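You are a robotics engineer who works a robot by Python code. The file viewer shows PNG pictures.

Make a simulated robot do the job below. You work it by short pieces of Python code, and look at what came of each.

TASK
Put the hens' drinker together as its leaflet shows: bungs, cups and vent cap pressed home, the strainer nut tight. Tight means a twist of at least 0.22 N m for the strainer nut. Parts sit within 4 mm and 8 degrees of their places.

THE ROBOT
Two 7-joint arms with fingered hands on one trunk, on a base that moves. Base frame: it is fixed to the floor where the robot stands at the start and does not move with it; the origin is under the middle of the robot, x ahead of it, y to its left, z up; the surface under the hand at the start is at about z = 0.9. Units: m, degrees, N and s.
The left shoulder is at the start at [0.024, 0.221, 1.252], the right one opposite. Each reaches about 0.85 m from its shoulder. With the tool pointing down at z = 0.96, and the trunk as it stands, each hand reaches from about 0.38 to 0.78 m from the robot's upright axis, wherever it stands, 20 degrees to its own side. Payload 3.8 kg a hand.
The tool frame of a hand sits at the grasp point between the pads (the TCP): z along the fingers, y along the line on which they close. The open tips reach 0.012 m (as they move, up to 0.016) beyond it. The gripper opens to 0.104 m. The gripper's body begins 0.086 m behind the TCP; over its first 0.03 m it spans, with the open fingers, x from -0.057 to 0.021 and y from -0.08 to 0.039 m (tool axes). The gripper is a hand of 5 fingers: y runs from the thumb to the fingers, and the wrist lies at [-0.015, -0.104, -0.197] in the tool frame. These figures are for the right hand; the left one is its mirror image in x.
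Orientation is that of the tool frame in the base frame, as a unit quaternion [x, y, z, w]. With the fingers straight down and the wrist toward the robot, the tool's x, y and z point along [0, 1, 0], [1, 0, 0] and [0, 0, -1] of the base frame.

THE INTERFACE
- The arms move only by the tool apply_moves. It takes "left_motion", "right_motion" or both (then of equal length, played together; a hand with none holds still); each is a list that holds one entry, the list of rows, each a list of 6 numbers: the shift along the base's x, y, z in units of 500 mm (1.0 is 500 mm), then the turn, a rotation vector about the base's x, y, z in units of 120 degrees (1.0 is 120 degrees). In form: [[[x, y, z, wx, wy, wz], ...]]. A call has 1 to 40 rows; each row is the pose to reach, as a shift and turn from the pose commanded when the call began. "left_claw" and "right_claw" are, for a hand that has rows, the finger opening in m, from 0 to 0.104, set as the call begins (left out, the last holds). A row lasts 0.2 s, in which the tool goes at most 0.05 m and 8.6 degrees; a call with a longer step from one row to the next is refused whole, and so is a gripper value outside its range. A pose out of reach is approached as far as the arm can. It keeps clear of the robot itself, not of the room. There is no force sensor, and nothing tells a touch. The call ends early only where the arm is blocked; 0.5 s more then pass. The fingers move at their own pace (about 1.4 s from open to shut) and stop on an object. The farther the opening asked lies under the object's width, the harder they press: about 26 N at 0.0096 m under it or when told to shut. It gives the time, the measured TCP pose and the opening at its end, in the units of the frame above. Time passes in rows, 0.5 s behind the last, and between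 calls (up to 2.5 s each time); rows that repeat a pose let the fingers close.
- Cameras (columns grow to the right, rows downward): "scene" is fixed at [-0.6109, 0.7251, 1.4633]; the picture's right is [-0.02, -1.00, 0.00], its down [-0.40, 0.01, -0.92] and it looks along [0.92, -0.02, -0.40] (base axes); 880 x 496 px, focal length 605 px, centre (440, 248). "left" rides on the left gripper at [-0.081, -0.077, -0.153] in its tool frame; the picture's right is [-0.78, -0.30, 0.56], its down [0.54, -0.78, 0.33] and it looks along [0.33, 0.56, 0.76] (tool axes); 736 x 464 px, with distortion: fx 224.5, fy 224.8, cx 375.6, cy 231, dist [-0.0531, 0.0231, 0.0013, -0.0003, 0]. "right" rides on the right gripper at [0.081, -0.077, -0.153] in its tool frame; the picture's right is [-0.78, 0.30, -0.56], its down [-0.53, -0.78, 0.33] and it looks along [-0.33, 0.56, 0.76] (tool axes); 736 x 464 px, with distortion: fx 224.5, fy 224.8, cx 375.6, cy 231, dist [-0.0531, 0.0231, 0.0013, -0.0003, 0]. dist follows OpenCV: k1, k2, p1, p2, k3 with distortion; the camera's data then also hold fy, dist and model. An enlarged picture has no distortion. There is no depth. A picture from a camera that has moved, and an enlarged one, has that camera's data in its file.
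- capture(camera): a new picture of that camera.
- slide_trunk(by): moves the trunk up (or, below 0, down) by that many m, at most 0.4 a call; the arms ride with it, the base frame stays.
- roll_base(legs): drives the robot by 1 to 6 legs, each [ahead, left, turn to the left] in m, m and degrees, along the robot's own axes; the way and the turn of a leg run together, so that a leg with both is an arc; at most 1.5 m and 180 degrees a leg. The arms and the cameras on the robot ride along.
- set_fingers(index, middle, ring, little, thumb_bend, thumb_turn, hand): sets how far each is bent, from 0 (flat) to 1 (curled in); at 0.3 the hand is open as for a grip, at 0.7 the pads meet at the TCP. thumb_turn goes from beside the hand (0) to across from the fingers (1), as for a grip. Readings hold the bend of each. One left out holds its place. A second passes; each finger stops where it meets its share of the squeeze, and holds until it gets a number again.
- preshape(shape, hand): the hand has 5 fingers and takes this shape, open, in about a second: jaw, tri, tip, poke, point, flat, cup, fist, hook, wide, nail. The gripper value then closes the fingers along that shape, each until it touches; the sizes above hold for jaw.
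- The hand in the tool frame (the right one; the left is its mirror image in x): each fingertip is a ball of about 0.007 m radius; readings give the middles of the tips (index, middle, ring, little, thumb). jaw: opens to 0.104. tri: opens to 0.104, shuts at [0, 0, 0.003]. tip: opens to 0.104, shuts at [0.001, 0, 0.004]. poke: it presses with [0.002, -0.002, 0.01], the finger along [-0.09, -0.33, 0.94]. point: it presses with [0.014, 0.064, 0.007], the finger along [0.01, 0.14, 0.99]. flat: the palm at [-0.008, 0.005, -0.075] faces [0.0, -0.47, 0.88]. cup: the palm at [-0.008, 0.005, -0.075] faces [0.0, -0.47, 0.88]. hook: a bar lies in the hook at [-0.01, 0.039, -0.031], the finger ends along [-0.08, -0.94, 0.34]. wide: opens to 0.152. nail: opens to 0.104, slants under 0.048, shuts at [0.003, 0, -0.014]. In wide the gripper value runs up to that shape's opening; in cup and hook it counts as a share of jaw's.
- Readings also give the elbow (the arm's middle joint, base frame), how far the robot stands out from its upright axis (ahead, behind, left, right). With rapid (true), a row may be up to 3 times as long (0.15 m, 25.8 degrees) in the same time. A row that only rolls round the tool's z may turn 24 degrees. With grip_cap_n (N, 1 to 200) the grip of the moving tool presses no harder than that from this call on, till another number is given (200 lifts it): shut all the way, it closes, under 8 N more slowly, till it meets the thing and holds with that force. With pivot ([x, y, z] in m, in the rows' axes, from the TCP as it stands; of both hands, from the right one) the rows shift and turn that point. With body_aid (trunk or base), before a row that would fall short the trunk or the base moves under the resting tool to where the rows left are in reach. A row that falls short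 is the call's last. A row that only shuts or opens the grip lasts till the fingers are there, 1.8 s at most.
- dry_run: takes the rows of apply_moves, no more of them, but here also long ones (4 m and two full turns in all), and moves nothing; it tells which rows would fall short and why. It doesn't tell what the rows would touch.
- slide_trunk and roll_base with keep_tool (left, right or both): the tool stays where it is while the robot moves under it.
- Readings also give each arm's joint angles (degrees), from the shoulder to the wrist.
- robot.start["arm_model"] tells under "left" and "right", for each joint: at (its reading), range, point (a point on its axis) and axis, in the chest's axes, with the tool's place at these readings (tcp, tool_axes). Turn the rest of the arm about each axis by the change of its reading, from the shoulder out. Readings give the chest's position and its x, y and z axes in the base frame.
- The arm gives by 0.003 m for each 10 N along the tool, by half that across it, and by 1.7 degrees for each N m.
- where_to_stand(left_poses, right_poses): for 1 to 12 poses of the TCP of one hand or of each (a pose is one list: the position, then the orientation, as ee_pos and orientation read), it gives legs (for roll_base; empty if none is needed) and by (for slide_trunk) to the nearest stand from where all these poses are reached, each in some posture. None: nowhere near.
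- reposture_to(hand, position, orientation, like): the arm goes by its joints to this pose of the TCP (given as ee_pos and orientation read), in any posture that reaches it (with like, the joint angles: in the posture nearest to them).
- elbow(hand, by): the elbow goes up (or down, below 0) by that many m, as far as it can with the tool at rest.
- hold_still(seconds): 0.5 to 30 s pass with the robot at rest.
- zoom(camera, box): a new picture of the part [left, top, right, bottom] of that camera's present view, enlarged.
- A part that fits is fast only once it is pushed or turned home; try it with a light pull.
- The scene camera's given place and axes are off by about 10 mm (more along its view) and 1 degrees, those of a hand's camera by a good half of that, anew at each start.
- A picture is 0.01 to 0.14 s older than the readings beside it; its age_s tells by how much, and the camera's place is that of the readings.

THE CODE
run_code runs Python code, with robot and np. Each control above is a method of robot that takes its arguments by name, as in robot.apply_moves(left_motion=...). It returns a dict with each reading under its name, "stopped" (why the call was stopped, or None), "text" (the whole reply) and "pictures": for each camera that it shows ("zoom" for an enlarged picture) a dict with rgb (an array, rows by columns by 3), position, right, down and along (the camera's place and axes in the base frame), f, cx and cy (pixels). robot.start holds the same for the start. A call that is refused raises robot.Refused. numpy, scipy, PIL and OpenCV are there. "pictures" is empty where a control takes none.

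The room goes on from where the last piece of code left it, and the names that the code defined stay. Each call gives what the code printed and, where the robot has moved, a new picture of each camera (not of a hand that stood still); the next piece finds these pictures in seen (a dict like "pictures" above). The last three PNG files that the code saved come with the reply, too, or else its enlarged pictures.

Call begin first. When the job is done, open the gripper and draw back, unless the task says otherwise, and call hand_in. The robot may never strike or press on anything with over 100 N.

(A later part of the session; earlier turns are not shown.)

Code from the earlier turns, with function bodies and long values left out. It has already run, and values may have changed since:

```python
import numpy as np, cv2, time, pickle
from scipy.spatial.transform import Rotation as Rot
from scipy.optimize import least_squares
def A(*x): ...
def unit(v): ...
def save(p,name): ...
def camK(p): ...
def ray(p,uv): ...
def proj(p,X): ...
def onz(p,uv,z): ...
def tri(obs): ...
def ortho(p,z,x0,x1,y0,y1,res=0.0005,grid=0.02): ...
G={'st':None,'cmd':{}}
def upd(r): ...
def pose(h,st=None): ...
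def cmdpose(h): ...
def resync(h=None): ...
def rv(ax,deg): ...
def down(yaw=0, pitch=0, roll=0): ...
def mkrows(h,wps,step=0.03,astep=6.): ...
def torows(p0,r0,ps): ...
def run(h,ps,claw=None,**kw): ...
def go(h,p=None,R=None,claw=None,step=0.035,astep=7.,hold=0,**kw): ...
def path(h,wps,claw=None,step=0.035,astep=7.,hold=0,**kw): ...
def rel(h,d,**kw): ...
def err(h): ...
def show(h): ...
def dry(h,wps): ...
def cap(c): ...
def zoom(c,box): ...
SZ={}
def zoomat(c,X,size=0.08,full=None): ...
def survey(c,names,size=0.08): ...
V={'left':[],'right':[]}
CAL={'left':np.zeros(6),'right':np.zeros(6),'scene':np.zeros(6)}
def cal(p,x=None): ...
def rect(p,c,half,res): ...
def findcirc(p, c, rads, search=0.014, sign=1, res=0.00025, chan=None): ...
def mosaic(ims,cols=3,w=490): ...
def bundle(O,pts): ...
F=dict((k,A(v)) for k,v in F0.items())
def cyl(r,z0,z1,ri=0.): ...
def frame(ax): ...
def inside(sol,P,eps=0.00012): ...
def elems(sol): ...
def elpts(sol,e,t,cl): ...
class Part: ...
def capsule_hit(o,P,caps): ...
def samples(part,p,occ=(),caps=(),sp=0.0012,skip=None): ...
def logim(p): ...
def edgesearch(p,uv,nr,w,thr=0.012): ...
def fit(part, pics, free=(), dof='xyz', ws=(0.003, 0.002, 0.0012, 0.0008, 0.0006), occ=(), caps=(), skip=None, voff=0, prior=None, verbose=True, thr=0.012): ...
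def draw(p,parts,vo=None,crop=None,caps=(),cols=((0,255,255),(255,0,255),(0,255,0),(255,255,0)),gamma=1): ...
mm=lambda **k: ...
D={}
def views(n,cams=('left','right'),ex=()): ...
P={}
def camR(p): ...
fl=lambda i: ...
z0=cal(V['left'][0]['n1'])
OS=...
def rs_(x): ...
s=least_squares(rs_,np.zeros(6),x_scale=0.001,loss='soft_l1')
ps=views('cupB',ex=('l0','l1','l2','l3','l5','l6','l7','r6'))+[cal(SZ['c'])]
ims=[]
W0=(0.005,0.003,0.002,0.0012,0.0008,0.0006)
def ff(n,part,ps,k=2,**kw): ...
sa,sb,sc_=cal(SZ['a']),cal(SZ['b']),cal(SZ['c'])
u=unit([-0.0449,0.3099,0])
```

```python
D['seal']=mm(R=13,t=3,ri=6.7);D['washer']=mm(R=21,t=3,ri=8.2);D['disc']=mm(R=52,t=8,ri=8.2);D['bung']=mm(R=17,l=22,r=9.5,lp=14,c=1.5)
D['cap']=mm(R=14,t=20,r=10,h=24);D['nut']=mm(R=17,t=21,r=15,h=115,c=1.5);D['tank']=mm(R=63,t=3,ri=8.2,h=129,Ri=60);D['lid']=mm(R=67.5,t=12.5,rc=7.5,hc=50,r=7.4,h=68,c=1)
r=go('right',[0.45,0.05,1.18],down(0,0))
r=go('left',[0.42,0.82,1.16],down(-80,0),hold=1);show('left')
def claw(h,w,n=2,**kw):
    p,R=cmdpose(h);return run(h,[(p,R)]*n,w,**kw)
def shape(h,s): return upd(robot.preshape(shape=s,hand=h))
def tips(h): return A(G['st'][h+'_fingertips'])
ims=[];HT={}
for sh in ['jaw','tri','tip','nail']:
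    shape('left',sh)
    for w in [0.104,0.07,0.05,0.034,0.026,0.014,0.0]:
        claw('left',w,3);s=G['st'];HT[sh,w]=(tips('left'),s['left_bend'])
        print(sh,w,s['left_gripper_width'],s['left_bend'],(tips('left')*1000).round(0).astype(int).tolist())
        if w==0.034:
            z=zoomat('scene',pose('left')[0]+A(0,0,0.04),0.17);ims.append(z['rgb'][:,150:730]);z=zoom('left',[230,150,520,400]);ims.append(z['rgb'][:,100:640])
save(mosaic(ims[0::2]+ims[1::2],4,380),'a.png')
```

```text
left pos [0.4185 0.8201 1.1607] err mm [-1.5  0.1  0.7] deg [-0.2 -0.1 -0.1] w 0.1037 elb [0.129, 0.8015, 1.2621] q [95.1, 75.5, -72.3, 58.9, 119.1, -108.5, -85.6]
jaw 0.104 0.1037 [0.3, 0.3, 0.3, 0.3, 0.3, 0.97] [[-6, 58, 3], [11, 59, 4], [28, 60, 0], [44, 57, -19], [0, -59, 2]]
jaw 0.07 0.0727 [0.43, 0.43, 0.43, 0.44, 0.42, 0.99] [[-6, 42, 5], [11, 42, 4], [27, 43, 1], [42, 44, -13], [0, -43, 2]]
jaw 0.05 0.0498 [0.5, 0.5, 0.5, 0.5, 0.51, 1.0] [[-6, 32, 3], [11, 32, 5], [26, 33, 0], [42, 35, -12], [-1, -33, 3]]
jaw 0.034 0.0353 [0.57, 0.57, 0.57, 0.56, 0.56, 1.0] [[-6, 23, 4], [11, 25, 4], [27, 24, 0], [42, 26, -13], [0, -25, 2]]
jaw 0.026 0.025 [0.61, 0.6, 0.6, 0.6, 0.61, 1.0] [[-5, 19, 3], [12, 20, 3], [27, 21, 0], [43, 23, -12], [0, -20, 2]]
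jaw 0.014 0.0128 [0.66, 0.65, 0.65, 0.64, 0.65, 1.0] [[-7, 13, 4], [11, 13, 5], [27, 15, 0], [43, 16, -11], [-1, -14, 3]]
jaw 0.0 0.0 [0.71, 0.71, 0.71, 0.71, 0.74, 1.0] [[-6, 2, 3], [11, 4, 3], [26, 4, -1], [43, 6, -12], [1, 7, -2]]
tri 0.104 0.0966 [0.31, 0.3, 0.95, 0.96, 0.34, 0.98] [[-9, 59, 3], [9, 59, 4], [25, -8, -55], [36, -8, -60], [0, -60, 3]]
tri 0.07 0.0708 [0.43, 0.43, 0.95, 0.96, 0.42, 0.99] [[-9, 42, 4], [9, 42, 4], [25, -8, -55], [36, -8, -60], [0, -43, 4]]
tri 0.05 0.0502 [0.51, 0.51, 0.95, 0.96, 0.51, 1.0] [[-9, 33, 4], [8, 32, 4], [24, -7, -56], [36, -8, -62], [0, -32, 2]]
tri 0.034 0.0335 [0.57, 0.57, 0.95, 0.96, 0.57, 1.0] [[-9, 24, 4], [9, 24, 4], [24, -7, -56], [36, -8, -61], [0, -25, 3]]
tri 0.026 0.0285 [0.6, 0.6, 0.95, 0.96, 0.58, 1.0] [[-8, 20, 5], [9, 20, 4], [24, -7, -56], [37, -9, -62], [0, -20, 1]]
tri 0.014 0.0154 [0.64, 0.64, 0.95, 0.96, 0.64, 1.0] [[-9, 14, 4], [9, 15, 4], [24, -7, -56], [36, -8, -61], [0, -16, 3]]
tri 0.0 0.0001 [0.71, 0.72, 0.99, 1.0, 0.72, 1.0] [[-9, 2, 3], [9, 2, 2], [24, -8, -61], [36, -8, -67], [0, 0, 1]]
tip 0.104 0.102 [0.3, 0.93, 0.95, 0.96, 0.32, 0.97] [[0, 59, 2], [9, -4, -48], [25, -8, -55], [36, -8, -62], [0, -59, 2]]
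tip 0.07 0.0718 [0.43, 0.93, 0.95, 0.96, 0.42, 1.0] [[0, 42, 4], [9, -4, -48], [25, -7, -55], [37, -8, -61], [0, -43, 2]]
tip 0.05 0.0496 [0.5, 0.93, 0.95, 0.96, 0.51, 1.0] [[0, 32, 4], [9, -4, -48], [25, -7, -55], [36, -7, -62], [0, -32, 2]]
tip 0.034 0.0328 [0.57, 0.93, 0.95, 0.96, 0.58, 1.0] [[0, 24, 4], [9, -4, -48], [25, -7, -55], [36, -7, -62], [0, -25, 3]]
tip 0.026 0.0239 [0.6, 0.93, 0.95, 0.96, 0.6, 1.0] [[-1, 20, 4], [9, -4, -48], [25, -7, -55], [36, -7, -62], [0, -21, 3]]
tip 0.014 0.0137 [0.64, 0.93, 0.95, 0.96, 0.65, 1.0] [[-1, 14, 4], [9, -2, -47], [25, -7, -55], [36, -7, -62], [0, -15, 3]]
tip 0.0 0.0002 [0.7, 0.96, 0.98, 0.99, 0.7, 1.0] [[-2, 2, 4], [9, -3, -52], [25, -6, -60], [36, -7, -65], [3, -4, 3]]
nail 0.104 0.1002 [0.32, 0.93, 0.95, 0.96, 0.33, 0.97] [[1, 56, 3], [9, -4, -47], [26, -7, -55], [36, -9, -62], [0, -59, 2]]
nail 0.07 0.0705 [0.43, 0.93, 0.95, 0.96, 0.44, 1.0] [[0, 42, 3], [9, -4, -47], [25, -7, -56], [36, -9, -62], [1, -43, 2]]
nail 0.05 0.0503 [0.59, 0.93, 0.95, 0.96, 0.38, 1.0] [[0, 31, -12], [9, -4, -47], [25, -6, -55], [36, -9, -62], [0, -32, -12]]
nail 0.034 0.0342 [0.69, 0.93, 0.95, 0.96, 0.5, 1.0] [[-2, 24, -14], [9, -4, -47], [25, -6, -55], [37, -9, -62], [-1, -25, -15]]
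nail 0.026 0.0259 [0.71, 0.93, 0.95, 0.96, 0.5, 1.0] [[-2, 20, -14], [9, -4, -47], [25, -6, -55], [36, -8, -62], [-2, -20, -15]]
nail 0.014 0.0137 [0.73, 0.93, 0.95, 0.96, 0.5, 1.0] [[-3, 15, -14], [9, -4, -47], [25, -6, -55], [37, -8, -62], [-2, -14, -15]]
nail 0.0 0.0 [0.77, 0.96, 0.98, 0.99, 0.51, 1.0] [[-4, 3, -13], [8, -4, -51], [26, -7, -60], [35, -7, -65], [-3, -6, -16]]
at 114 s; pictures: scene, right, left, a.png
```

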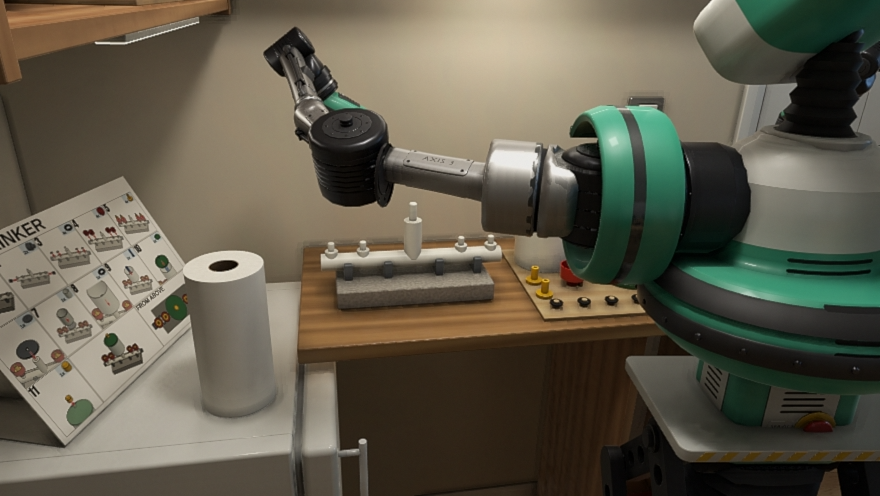

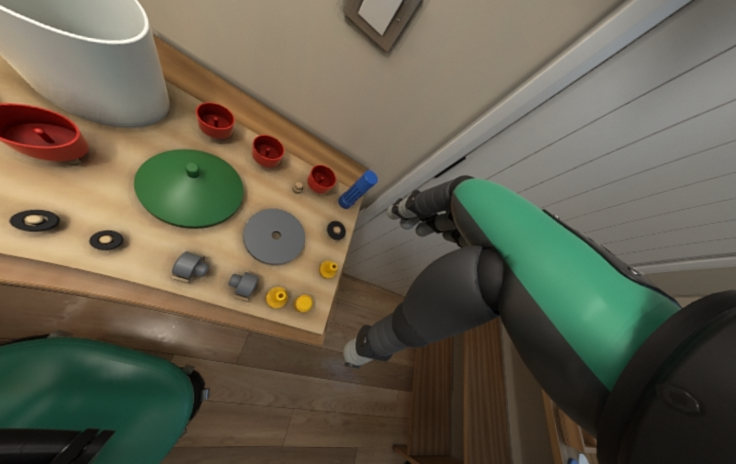

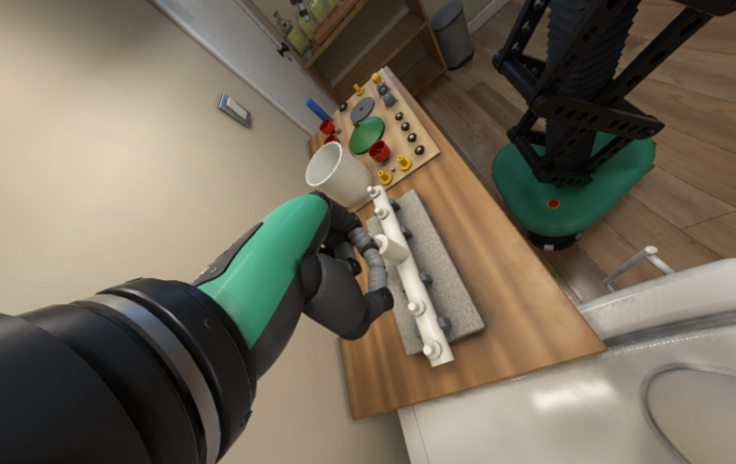

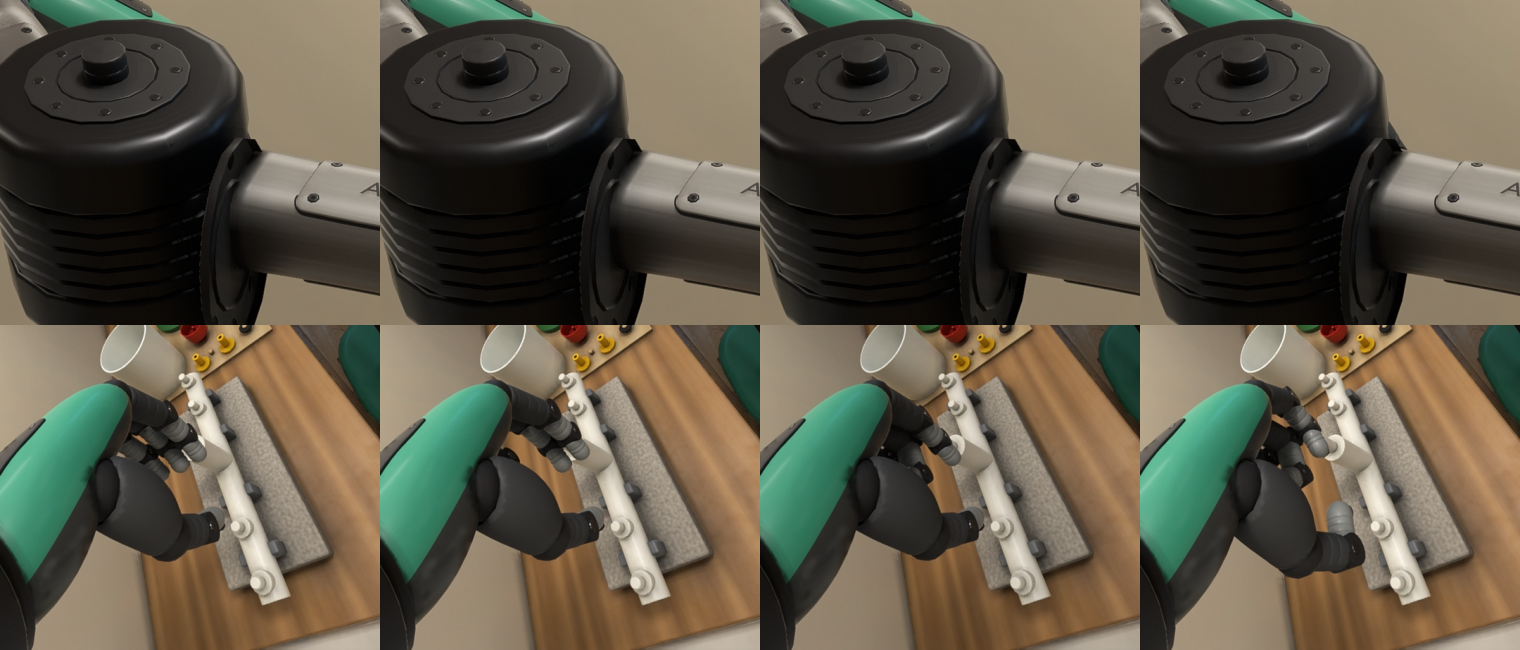

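```python
shape('left','tri');claw('left',0.034)
r=go('left',[0.45,0.62,1.14],down(8,0));show('left')
for c in [([0.52,0.25,1.15],down(40,70)),([0.52,0.27,1.13],down(50,80)),([0.5,0.3,1.13],down(60,80))]:
    print(dry('right',[c]).split('\n')[0])
r=go('right',[0.52,0.10,1.18],down(30,40));r=go('right',[0.52,0.27,1.14],down(50,75),hold=2);show('right')
z1=zoomat('right',pose('left')[0]+A(0,0,0.04),0.17);z2=zoomat('right',[0.507,0.555,0.971],0.08)
save(mosaic([z1,z2],2,736),'a.png')
```

```text
left pos [0.4494 0.6214 1.1401] err mm [-0.6  1.4  0.1] deg [ 0.1  0.1 -0.1] w 0.033 elb [0.09, 0.8119, 1.2548] q [87.6, 82.9, -68.8, 124.0, 70.7, -79.4, 49.3]
every row is in reach
every row is in reach
every row is in reach
right pos [0.5181 0.2677 1.1404] err mm [-1.9 -2.3  0.4] deg [-0.2  0.1 -0.2] w 0.1037 elb [0.1195, -0.094, 1.0377] q [21.2, 39.9, -31.2, 111.5, -4.9, 14.1, 53.1]
at 124 s; pictures: scene, right, left, a.png
```

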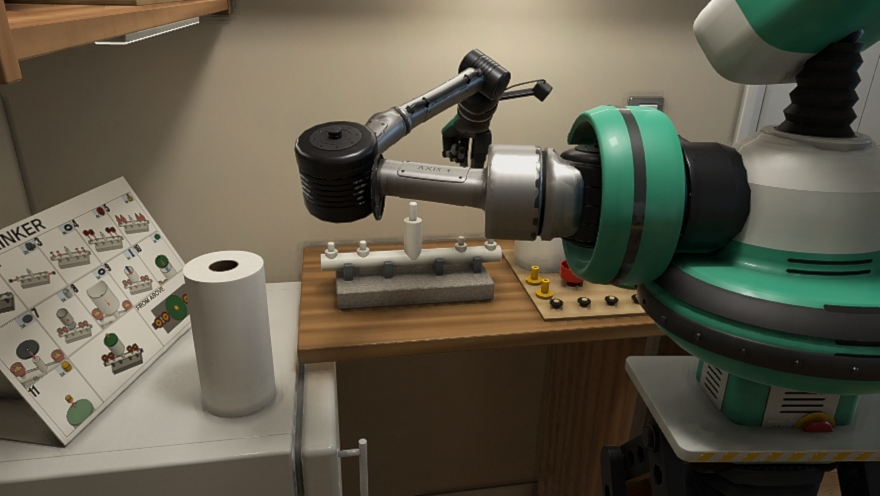

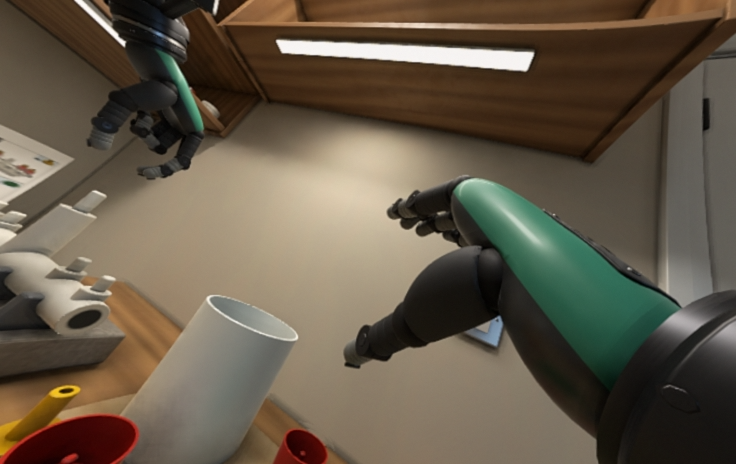

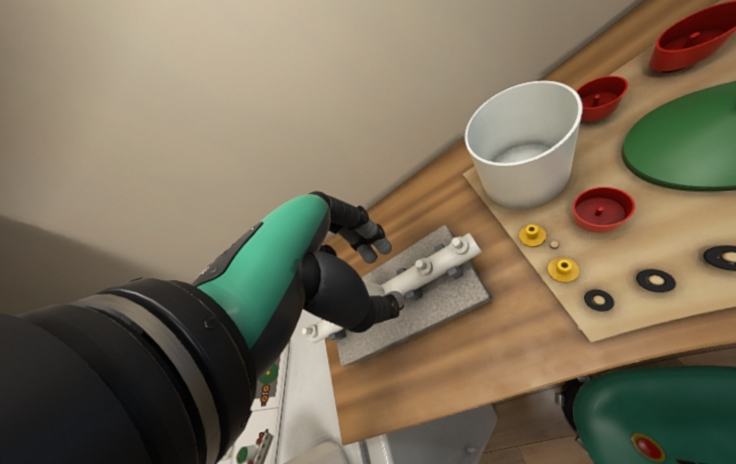

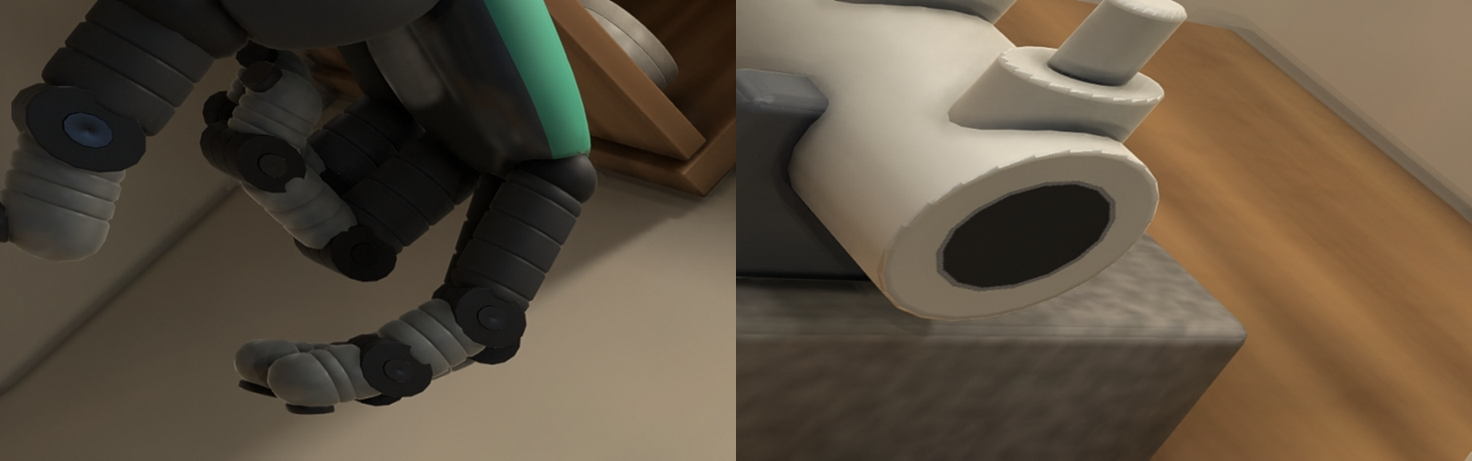

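```python
lib5 = r'''
def look(p,X,size,N=400,up=(0,0,1)):
    o=A(p['position']);a=unit(A(X)-o);up=A(up)
    if abs(a@up)>0.97: up=A(1,0,0)
    r=unit(np.cross(a,up));d=np.cross(a,r);f=N*np.linalg.norm(A(X)-o)/size
    u,v=np.meshgrid(np.arange(N)-(N-1)/2,np.arange(N)-(N-1)/2)
    uv=proj(p,o+a+u[...,None]*r/f+v[...,None]*d/f).astype(np.float32)
    im=cv2.remap(np.asarray(p['rgb']).astype(np.uint8),uv[...,0],uv[...,1],cv2.INTER_CUBIC,borderMode=cv2.BORDER_REPLICATE)
    return dict(rgb=im,position=o,right=r,down=d,along=a,f=f,cx=(N-1)/2,cy=(N-1)/2,cam=p['cam'])
def zoomat(c,X,size=0.08,full=None):
    p=full or cap(c);p=cal(p);H,W=p['rgb'].shape[:2]
    X=A(X);o=A(p['position'])
    if (X-o)@A(p['along'])<0.02: return None
    a=unit(X-o);e=frame(a);t=np.linspace(0,6.283,16)
    uv=proj(p,X+size/2*(np.outer(np.cos(t),e[:,0])+np.outer(np.sin(t),e[:,1])))
    lo,hi=uv.min(0),uv.max(0);u,v=(lo+hi)/2
    if not(0<u<W and 0<v<H): return None
    h=min(H,max(H/6.,hi[1]-lo[1],(hi[0]-lo[0])*H/W));w=h*W/H
    l=np.clip(u-w/2,0,W-w);t=np.clip(v-h/2,0,H-h)
    return cal(zoom(c,[round(l),round(t),round(l+w),round(t+h)]))
def view(c,X,size=0.08,N=400):
    z=zoomat(c,X,size)
    return None if z is None else look(z,X,size,N)
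def tipsw(h):
    p,R=pose(h);return p+R.apply(tips(h))
def mark(im,p,Xs,r=None,col=(0,255,0)):
    im=np.ascontiguousarray(im)
    for X in np.atleast_2d(Xs):
        u=proj(p,X);rr=2 if r is None else r*p['f']/np.linalg.norm(X-A(p['position']))
        cv2.circle(im,(int(u[0]*16),int(u[1]*16)),int(rr*16),col,1,cv2.LINE_AA,4)
    return im
'''
open('lib5.py','w').write(lib5); exec(lib5)
u=unit([-0.0449,0.3099,0]);UP=u
ims=[]
X=pose('left')[0]+A(0,0,0.03)
v=view('right',X,0.16,500);ims.append(mark(v['rgb'].copy(),v,tipsw('left'),0.007))
v=view('left',pose('left')[0],0.1,500);ims.append(mark(v['rgb'].copy(),v,tipsw('left'),0.007))
E0=F['riser']-u*0.175;E0[2]=0.971
ps=[view('right',E0,0.07,500),view('scene',E0,0.07,500),look(cal(V['right'][4]['n1']),E0,0.07,500),look(cal(V['left'][7]['n1']),E0,0.07,500),look(cal(V['left'][5]['n1']),E0,0.07,500) if 'n1' in V['left'][5] else look(cal(V['left'][0]['n1']),E0,0.07,500)]
P['endR']=fit(Part('tube',mm(R=16,l=10,ri=10),E0,-u),ps,free=('R','ri'),voff=0.001,ws=W0,skip=lambda e:e[:3]==('c',0,0))
ims+=[draw(p,P['endR'],v) for p,v in zip(ps,P['endR'].vo)][:4];print(P['endR'].vo*1000)
save(mosaic(ims,3,450),'a.png')
f=cal(cap('right'));print('cupboard rays',[ (uv,onz(f,uv,1.55)) for uv in [(225,25),(590,160),(268,100),(720,25)]])
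```

```text
tube pos [0.5063 0.5543 0.9695] ax [ 0.143 -0.99  -0.   ] tilt 90.0 {'R': 16.63, 'ri': 10.34} n 503 med 0.10 inl 0.72
[[ 0.071  -0.2835  0.2859]
 [-0.0236  0.4648 -0.1067]
 [ 0.075  -1.091  -0.7825]
 [-0.8232  0.8517  0.4335]
 [ 0.701   0.0582  0.1697]]
cupboard rays [((225, 25), array([0.448 , 0.9016, 1.55  ])), ((590, 160), array([0.775 , 0.0776, 1.55  ])), ((268, 100), array([0.6418, 0.9479, 1.55  ])), ((720, 25), array([0.5792, 0.0578, 1.55  ]))]
at 124 s; pictures: a.png
```

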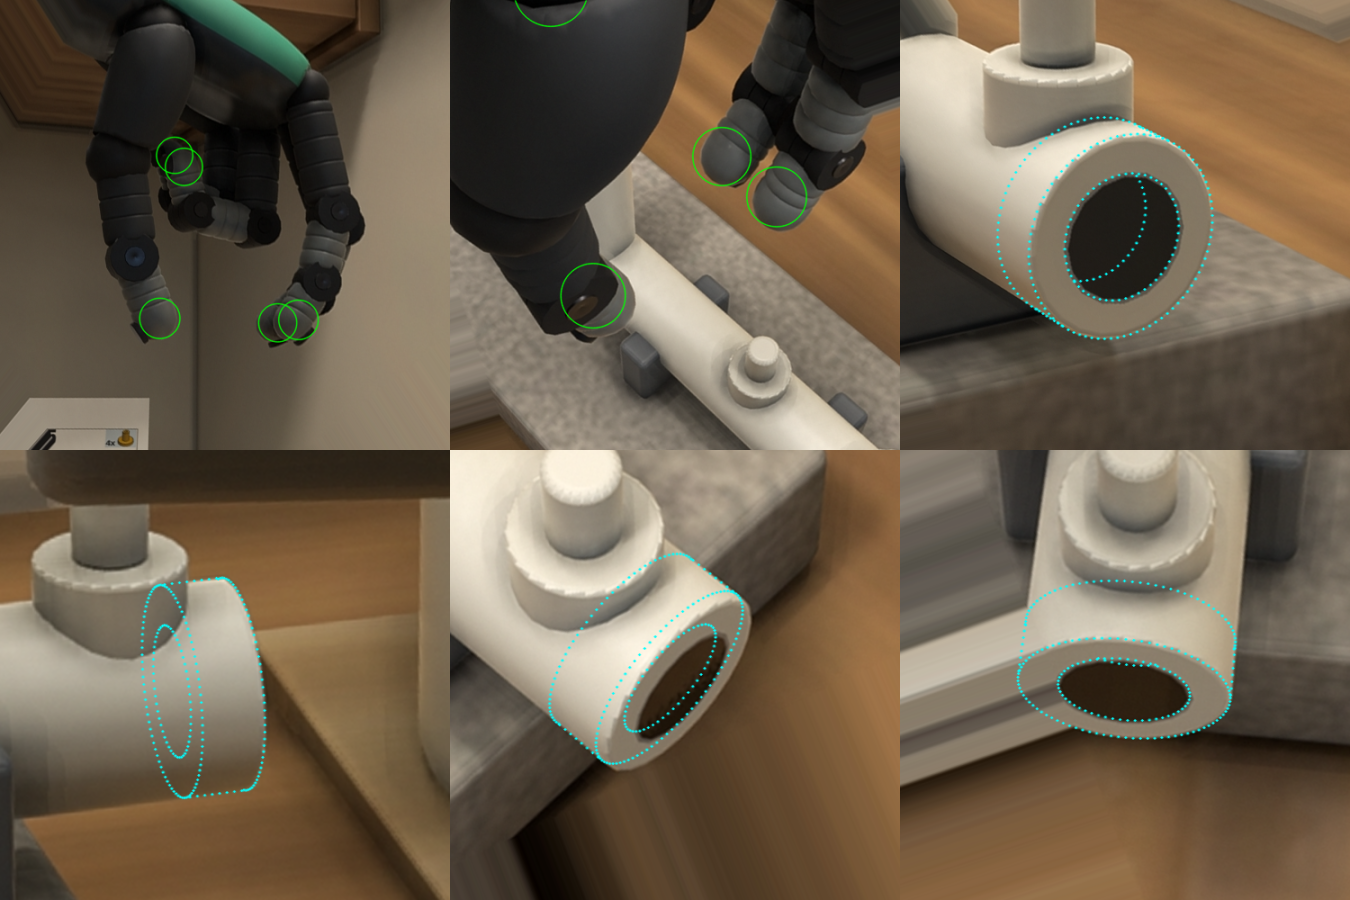

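```python
D['end']=mm(R=17,l=6,ri=10.2)
RPARK=([0.42,-0.12,1.17],down(0,20))
r=path('right',[([0.50,0.08,1.18],down(25,45)),RPARK]);show('right')
YAW=8.25
B=Part('bung',D['bung'],[0.4379,0.1334,0.9245],u)
g=B.pos-u*0.011
print(dry('left',[([0.45,0.35,1.12],down(YAW)),(g+A(0,0,0.1),down(YAW)),(g+A(0,0,0.004),down(YAW))]).split('\n')[0])
r=path('left',[([0.44,0.35,1.12],down(YAW)),(g+A(0,0,0.1),down(YAW)),(g+A(0,0,0.045),down(YAW))],claw=0.056,hold=2);show('left')
log=[]
for d in [(0,0,0),(0.002,0,0),(0.002,0,0),(-0.002,0,0),(0,0.002,0),(0,0.002,0),(0,-0.002,0),(-0.002,-0.002,0),(0,0,-0.005),(0,0,-0.005)]:
    rel('left',d,hold=1);v=view('left',B.pos,0.06)
    b=fit(B,[v],dof='xy',verbose=False)
    print(d,'read-cmd',err('left')[0].round(2),'seen bung shift',((b.pos-B.pos)*1000).round(2)[:2],'=> true-cmd',(err('left')[0]-(b.pos-B.pos)*1000).round(2)[:2],b.q)
save(mosaic([draw(v,b),mark(v['rgb'].copy(),v,tipsw('left'),0.007)],2,450),'a.png')
```

```text
right pos [ 0.421  -0.1206  1.1677] err mm [ 1.  -0.6 -2.3] deg [ 0.1 -0.1  0.1] w 0.1037 elb [-0.0342, -0.1035, 1.4727] q [22.8, 143.7, -38.5, 128.4, 4.9, 1.9, 124.2]
every row is in reach
left pos [0.4377 0.1246 0.9699] err mm [-1.8  2.1  0.4] deg [ 0.1 -0.1 -0.3] w 0.0541 elb [0.2994, 0.4515, 1.1951] q [80.5, -9.0, -93.6, 79.5, 42.0, -91.3, 98.1]
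(0, 0, 0) read-cmd [-1.88  2.19  0.5 ] seen bung shift [-1.54  1.47] => true-cmd [-0.34  0.72] (243, 0.16885423343955358, 0.5925925925925926)
(0.002, 0, 0) read-cmd [-1.58  0.19  0.  ] seen bung shift [-0.11 -0.53] => true-cmd [-1.47  0.71] (263, 0.19395988205714831, 0.5133079847908745)
(0.002, 0, 0) read-cmd [-0.68 -0.31  1.2 ] seen bung shift [0.83 0.3 ] => true-cmd [-1.51 -0.61] (251, 0.15738558215853993, 0.5776892430278885)
(-0.002, 0, 0) read-cmd [-1.28 -0.21 -1.3 ] seen bung shift [-0.22  0.21] => true-cmd [-1.06 -0.43] (252, 0.15709467853959985, 0.5753968253968254)
(0, 0.002, 0) read-cmd [-0.98 -0.31  0.  ] seen bung shift [0.05 2.1 ] => true-cmd [-1.03 -2.41] (239, 0.12748766319378602, 0.6736401673640168)
(0, 0.002, 0) read-cmd [-0.38 -0.51  0.7 ] seen bung shift [0.29 0.35] => true-cmd [-0.67 -0.87] (255, 0.15365528320475536, 0.5764705882352941)
(0, -0.002, 0) read-cmd [-1.18  0.09  1.1 ] seen bung shift [0.45 0.97] => true-cmd [-1.62 -0.88] (254, 0.16055622819531967, 0.6023622047244095)
(-0.002, -0.002, 0) read-cmd [ 0.12 -1.11  1.  ] seen bung shift [-0.62  0.04] => true-cmd [ 0.74 -1.15] (259, 0.1772995647467948, 0.5482625482625483)
(0, 0, -0.005) read-cmd [-0.28  1.49  0.2 ] seen bung shift [-0.31 -0.05] => true-cmd [0.03 1.54] (259, 0.20630162132736835, 0.4942084942084942)
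(0, 0, -0.005) read-cmd [ 0.82 -0.41  0.8 ] seen bung shift [-0.72 -1.55] => true-cmd [1.54 1.13] (239, 0.2005329371474929, 0.497907949790795)
at 138 s; pictures: scene, right, left, a.png
```

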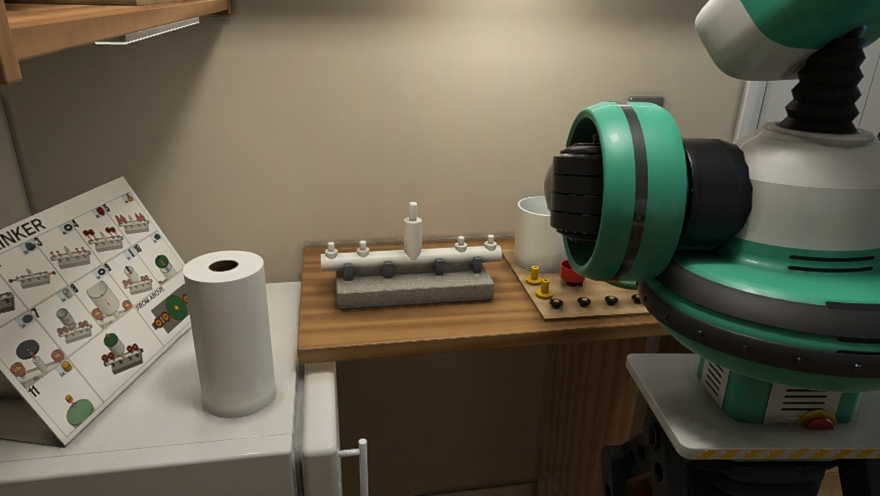

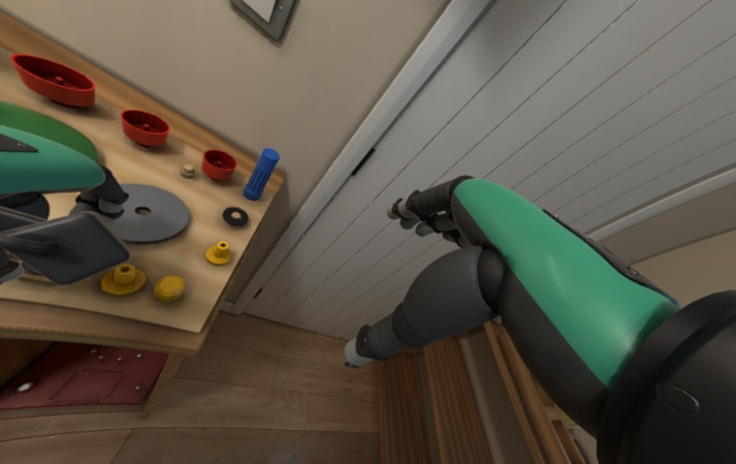

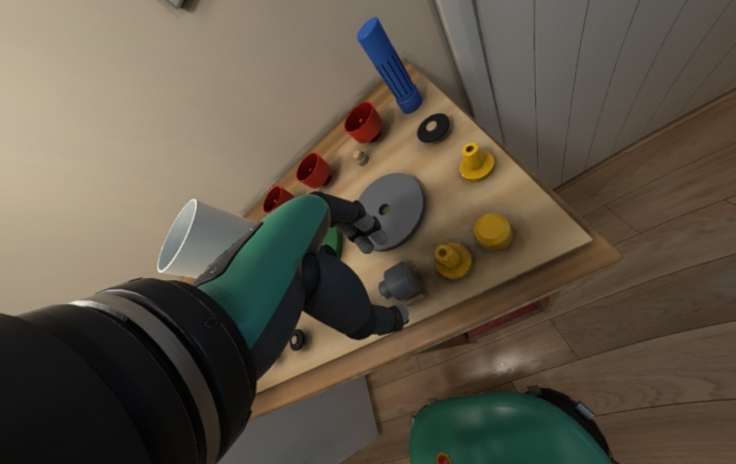

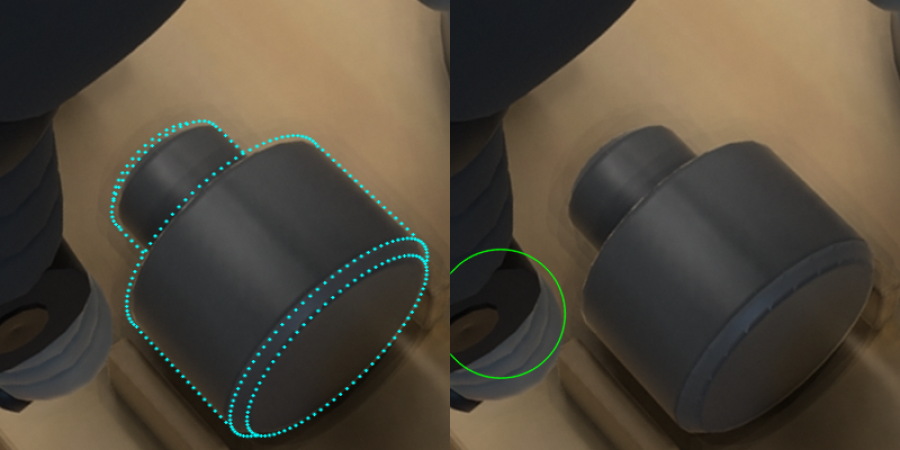

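```python
b=fit(B,[v],dof='xyz');print((b.pos-B.pos)*1000)
b2=fit(B,[v],dof='xy',free=('R','l','r','lp'))
ims=[draw(v,b),draw(v,b2)]
for n,pt,sz in [('flC',Part('float',D['float'],[0.4435,0.0716,0.9082]),0.06),('flD',Part('float',D['float'],[0.5282,0.0139,0.9082]),0.06),('disc',Part('ring',D['disc'],[0.5349,0.1273,0.916]),0.12),('washer',Part('ring',D['washer'],[0.6088,0.0345,0.919]),0.06)]:
    w=view('left',pt.pos+A(0,0,0.012 if n[0]=='f' else 0),sz,500);q=fit(pt,[w],dof='xyz',ws=W0);print(n,(q.pos-pt.pos)*1000);ims.append(draw(w,q))
save(mosaic(ims,3,400),'a.png')
```

```text
bung pos [0.4386 0.134  0.9196] ax [-0.143  0.99   0.   ] tilt 90.0 {} n 266 med 0.18 inl 0.56
[ 0.7423  0.6265 -4.8565]
bung pos [0.4371 0.1311 0.9245] ax [-0.143  0.99   0.   ] tilt 90.0 {'R': 16.79, 'l': 20.99, 'r': 8.66, 'lp': 14.22} n 250 med 0.11 inl 0.76
float pos [0.4434 0.071  0.9065] ax [0. 0. 1.] tilt 0.0 {} n 249 med 0.07 inl 0.90
flC [-0.0927 -0.5907 -1.7387]
float pos [0.5294 0.0121 0.9048] ax [0. 0. 1.] tilt 0.0 {} n 252 med 0.10 inl 0.83
flD [ 1.151  -1.8157 -3.3879]
ring pos [0.5348 0.1265 0.9145] ax [0. 0. 1.] tilt 0.0 {} n 197 med 0.08 inl 0.71
disc [-0.0598 -0.7755 -1.5359]
ring pos [0.6104 0.0332 0.9163] ax [0. 0. 1.] tilt 0.0 {} n 203 med 0.06 inl 0.91
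washer [ 1.6376 -1.3445 -2.6989]
at 138 s; pictures: a.png
```

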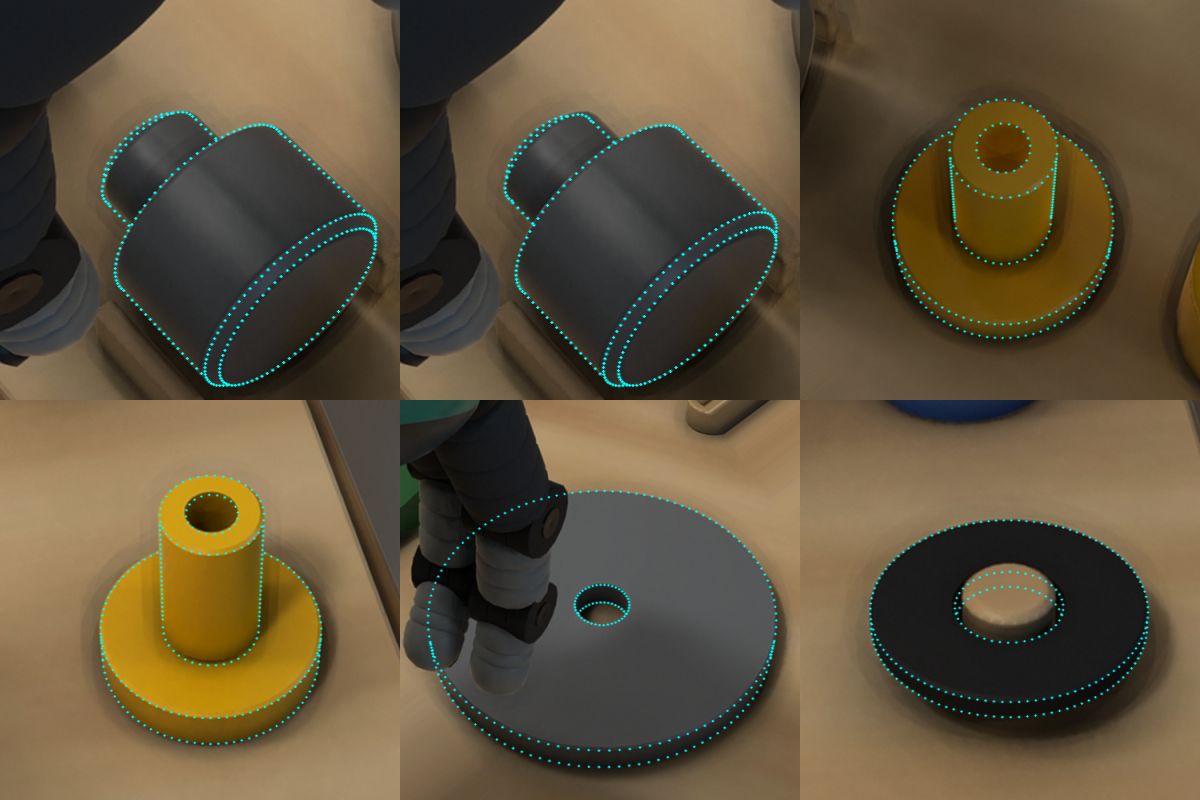

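```python
TC={}
for c in V:
    ts=[];Rs=[]
    for vv in V[c]:
        p=vv['full'];tp,tR=p['tool'];ts.append(tR.inv().apply(A(p['position'])-tp));Rs.append(tR.inv()*Rot.from_matrix(camR(p)))
    TC[c]=(np.mean(ts,0),Rot.concatenate(Rs).mean());print(c,np.mean(ts,0),np.std(ts,0))
def toolof(p):
    p=p.get('raw',p);t,R=TC[p['cam']];Rt=Rot.from_matrix(camR(p))*R.inv()
    return A(p['position'])-Rt.apply(t),Rt
_look=look
def look(p,X,size,N=400,up=(0,0,1)):
    v=_look(p,X,size,N,up)
    if p['cam']!='scene': v['tool']=toolof(p) if 'raw' in p else p['tool']
    return v
v=view('left',B.pos,0.06);b=fit(B,[v],dof='xy');tp=v['tool'][0];print(tp,pose('left')[0])
g=b.pos-u*0.011+A(0,0,0.0045)
d=g-tp;print(d)
rel('left',[d[0],d[1],d[2]+0.012],step=0.01,hold=1)
v=view('left',B.pos,0.06);b=fit(B,[v],dof='xy');d=b.pos-u*0.011+A(0,0,0.0045)-v['tool'][0];print(d)
rel('left',d,step=0.005,hold=1);show('left')
v1=view('left',g,0.09)
claw('left',0.0,6,grip_cap_n=20);show('left');print(tips('left'),G['st']['left_bend'])
v2=view('left',g,0.09);b=fit(B,[v2],dof='xyt')
save(mosaic([v1,draw(v2,b,gamma=0.7),view('right',g,0.1)],3,450),'a.png')
```

```text
left [-0.0808 -0.0769 -0.1534] [0.001  0.0009 0.0007]
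right [ 0.0808 -0.077  -0.153 ] [0.0011 0.0008 0.0008]
bung pos [0.4372 0.1319 0.9245] ax [-0.143  0.99   0.   ] tilt 90.0 {} n 238 med 0.21 inl 0.48
[0.4393 0.1215 0.96  ] [0.4403 0.1221 0.9603]
[-0.0006 -0.0005 -0.031 ]
bung pos [0.4371 0.134  0.9245] ax [-0.143  0.99   0.   ] tilt 90.0 {} n 245 med 0.18 inl 0.54
[ 0.0007  0.0002 -0.0129]
left pos [0.4385 0.1224 0.9283] err mm [-1.1  0.2  0.7] deg [ 0.2  0.  -0.3] w 0.0541 elb [0.2872, 0.446, 1.1544] q [71.8, -9.6, -91.8, 76.2, 32.9, -90.3, 95.7]
left pos [0.4406 0.1219 0.9305] err mm [ 1.  -0.3  2.9] deg [ 0.2 -0.2 -0.3] w 0.027 elb [0.2887, 0.4479, 1.1555] q [71.9, -9.6, -91.9, 76.2, 32.9, -90.3, 95.7]
[[-0.0086  0.0209  0.0035]
 [ 0.0085  0.0246  0.004 ]
 [ 0.0255 -0.006  -0.0646]
 [ 0.0373 -0.006  -0.0705]
 [-0.0004 -0.0204  0.0029]] [0.59, 0.57, 1.0, 1.0, 0.61, 1.0]
bung pos [0.4398 0.1341 0.9245] ax [-0.048  0.995 -0.086] tilt 94.9 {} n 195 med 0.15 inl 0.57
at 142 s; pictures: scene, left, a.png
```

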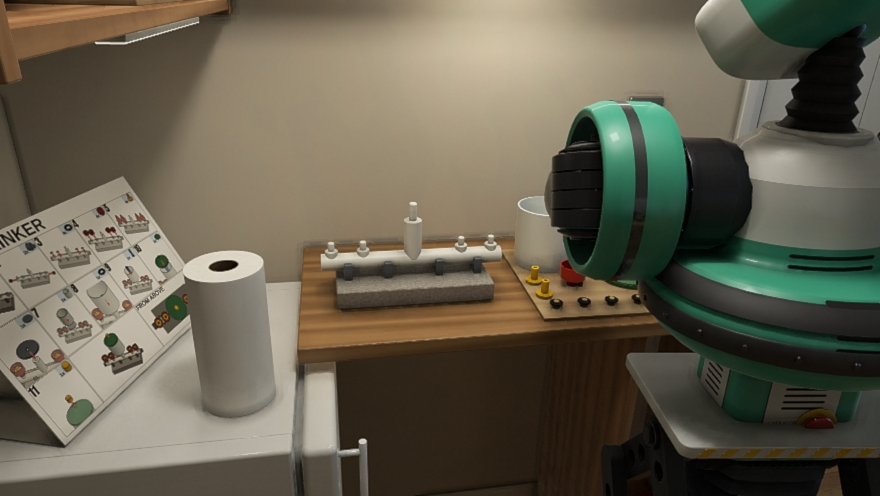

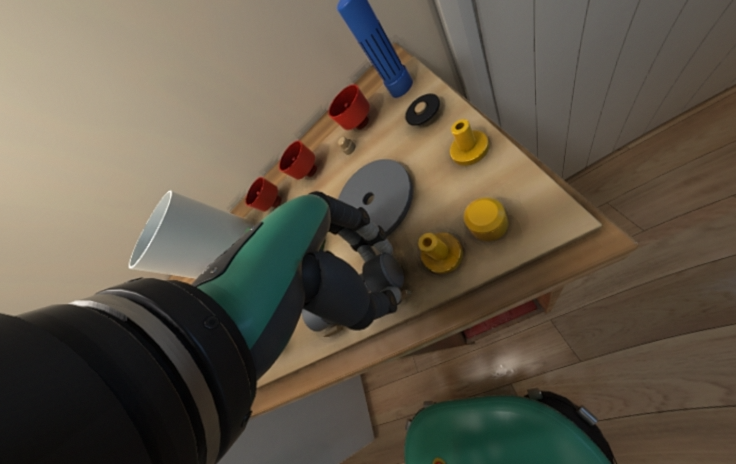

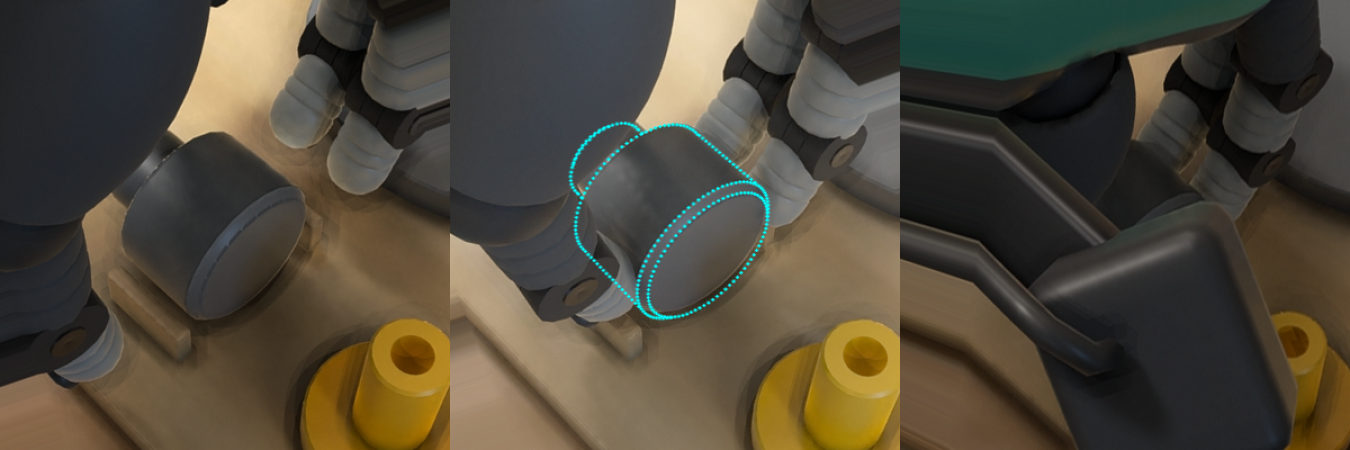

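```python
def cap(c):
    r=robot.capture(camera=c);p=dict(r['pictures'][c]);p['cam']=c
    if 'left_ee_pos' in r: G['st'].update({k:v for k,v in r.items() if k!='pictures'})
    if c!='scene': p['tool']=pose(c)
    return p
rel('left',[0,0,0.03],step=0.008)
ER=A(0.5063,0.5543,0.9695);EL=A(0.4567,0.9017,0.9695)
pre=ER-u*(0.011+0.014+0.012)+A(0,0,0.0045)
r=path('left',[([0.44,0.13,1.08],None),([0.46,0.45,1.10],None),(pre+A(0,0,0.11),None),(pre+A(0,0,0.03),None)],hold=1);show('left');print(tips('left'))
OBS1=([0.50,0.25,1.13],down(55,75))
r=path('right',[([0.50,0.08,1.18],down(25,45)),OBS1],hold=1);show('right')
X=pose('left')[0]
vs=[view(c,X,0.1,450) for c in ('left','right','scene')]
save(mosaic(vs,3,450),'a.png')
```

```text
left pos [0.5101 0.5161 1.0051] err mm [-1.5 -1.6  1.1] deg [ 0.1 -0.1 -0.3] w 0.0263 elb [0.1898, 0.7663, 1.2291] q [85.2, 61.0, -90.2, 115.0, 49.4, -70.0, 69.9]
[[-0.0086  0.0209  0.0035]
 [ 0.0086  0.0218  0.0045]
 [ 0.0251 -0.0047 -0.0664]
 [ 0.0373 -0.0064 -0.0711]
 [-0.0002 -0.0196  0.0033]]
right pos [0.4991 0.2472 1.1295] err mm [-0.9 -2.8 -0.5] deg [ 0.1 -0.1 -0.1] w 0.1037 elb [0.0887, -0.064, 1.008] q [11.3, 31.8, -17.1, 110.2, -39.3, 28.2, 83.7]
at 151 s; pictures: scene, right, left, a.png
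```

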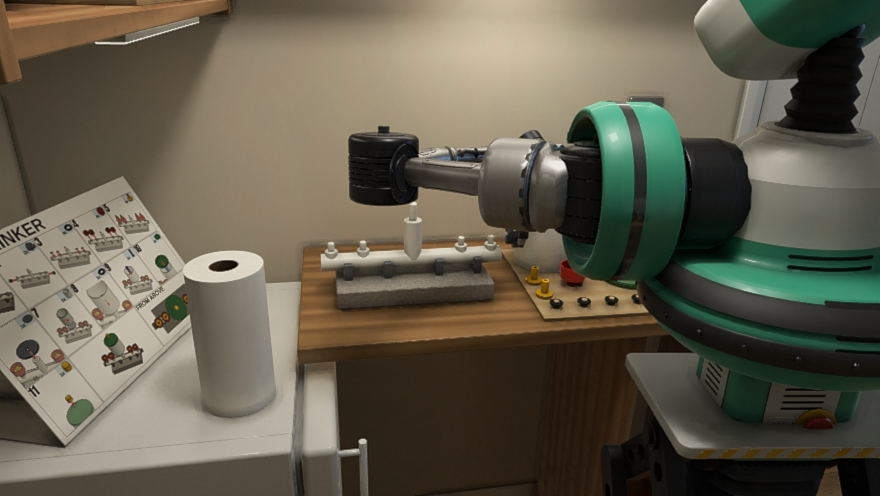

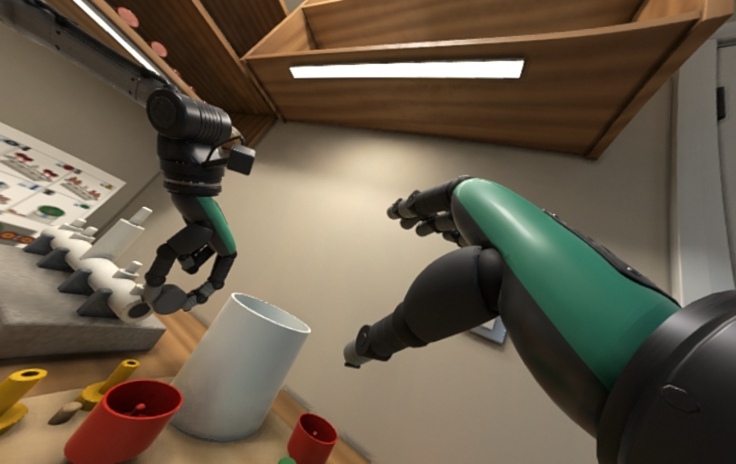

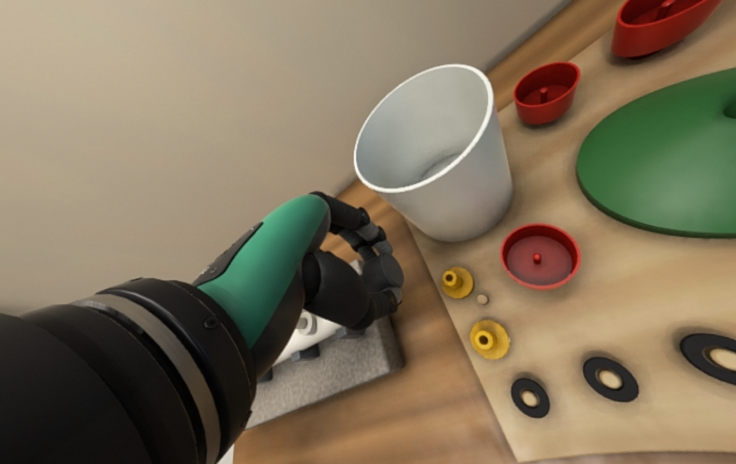

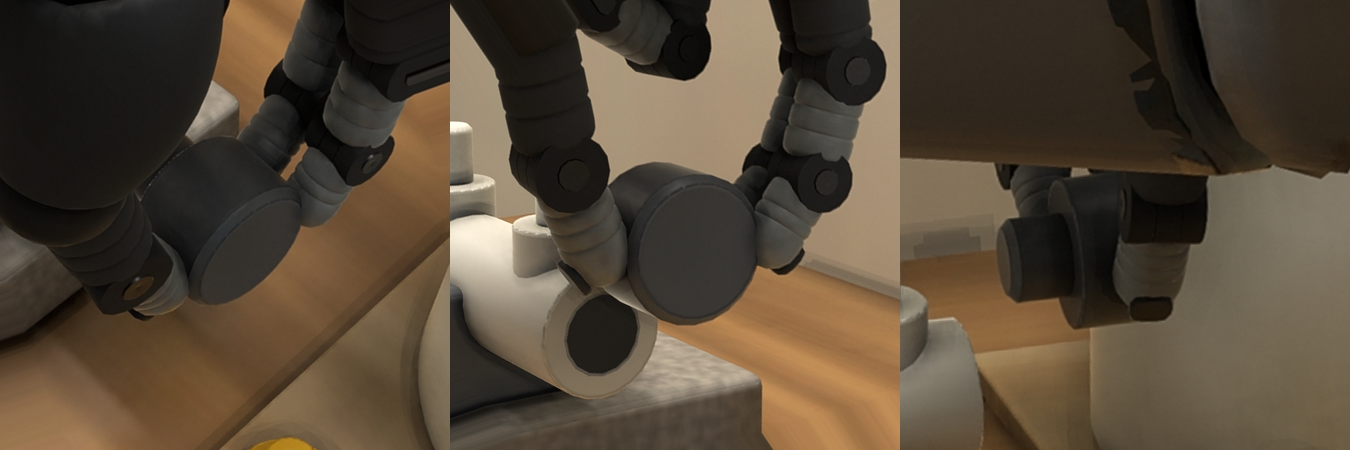

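```python
def fcaps(h,r=0.0085):
    p,R=pose(h);T=tips(h);out=[]
    for i in (0,1,4):
        t=T[i];sg=1 if i<4 else -1
        pts=[t,t+A(0,sg*0.010,-0.018),t+A(0,sg*0.017,-0.038),t+A(0,sg*0.012,-0.07)]
        for k in range(3): out.append((p+R.apply(pts[k]),p+R.apply(pts[k+1]),r+0.002*k+(0.003*k if i==4 else 0)))
    return out
best=None
for yaw in (15,25,35):
    ax=rv([0,0,1],yaw).apply([0,1,0])
    b=fit(Part('bung',D['bung'],X-A(0,0,0.004)+ax*0.011,ax),vs,dof='xyzt',voff=0.0007,caps=fcaps('left'),ws=W0,thr=0.008)
    if best is None or b.q[2]>best.q[2]: best=b
b=best;print(np.degrees(np.arctan2(-b.ax[0],b.ax[1])),np.degrees(np.arcsin(b.ax[2])),(tipsw('left')-b.pos)@frame(b.ax)*1000)
save(mosaic([draw(v,b,o,gamma=0.6) for v,o in zip(vs,b.vo)],3,450),'a.png')
```

```text
bung pos [0.5098 0.5296 1.    ] ax [-0.157  0.988 -0.002] tilt 90.1 {} n 510 med 0.16 inl 0.56
bung pos [0.5078 0.5274 1.0014] ax [-0.222  0.975  0.01 ] tilt 89.4 {} n 443 med 0.18 inl 0.53
bung pos [0.5044 0.5262 1.0023] ax [-0.525  0.847  0.084] tilt 85.2 {} n 324 med 0.16 inl 0.58
31.783200122474735 4.830400983257483 [[ 15.1434  -1.8178 -27.9693]
 [ 22.9182   0.4491 -12.7356]
 [  5.2089 -68.0117  18.9001]
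 [  8.5742 -71.711   31.0988]
 [-18.5098   0.0578  -3.9944]]
at 151 s; pictures: a.png
```

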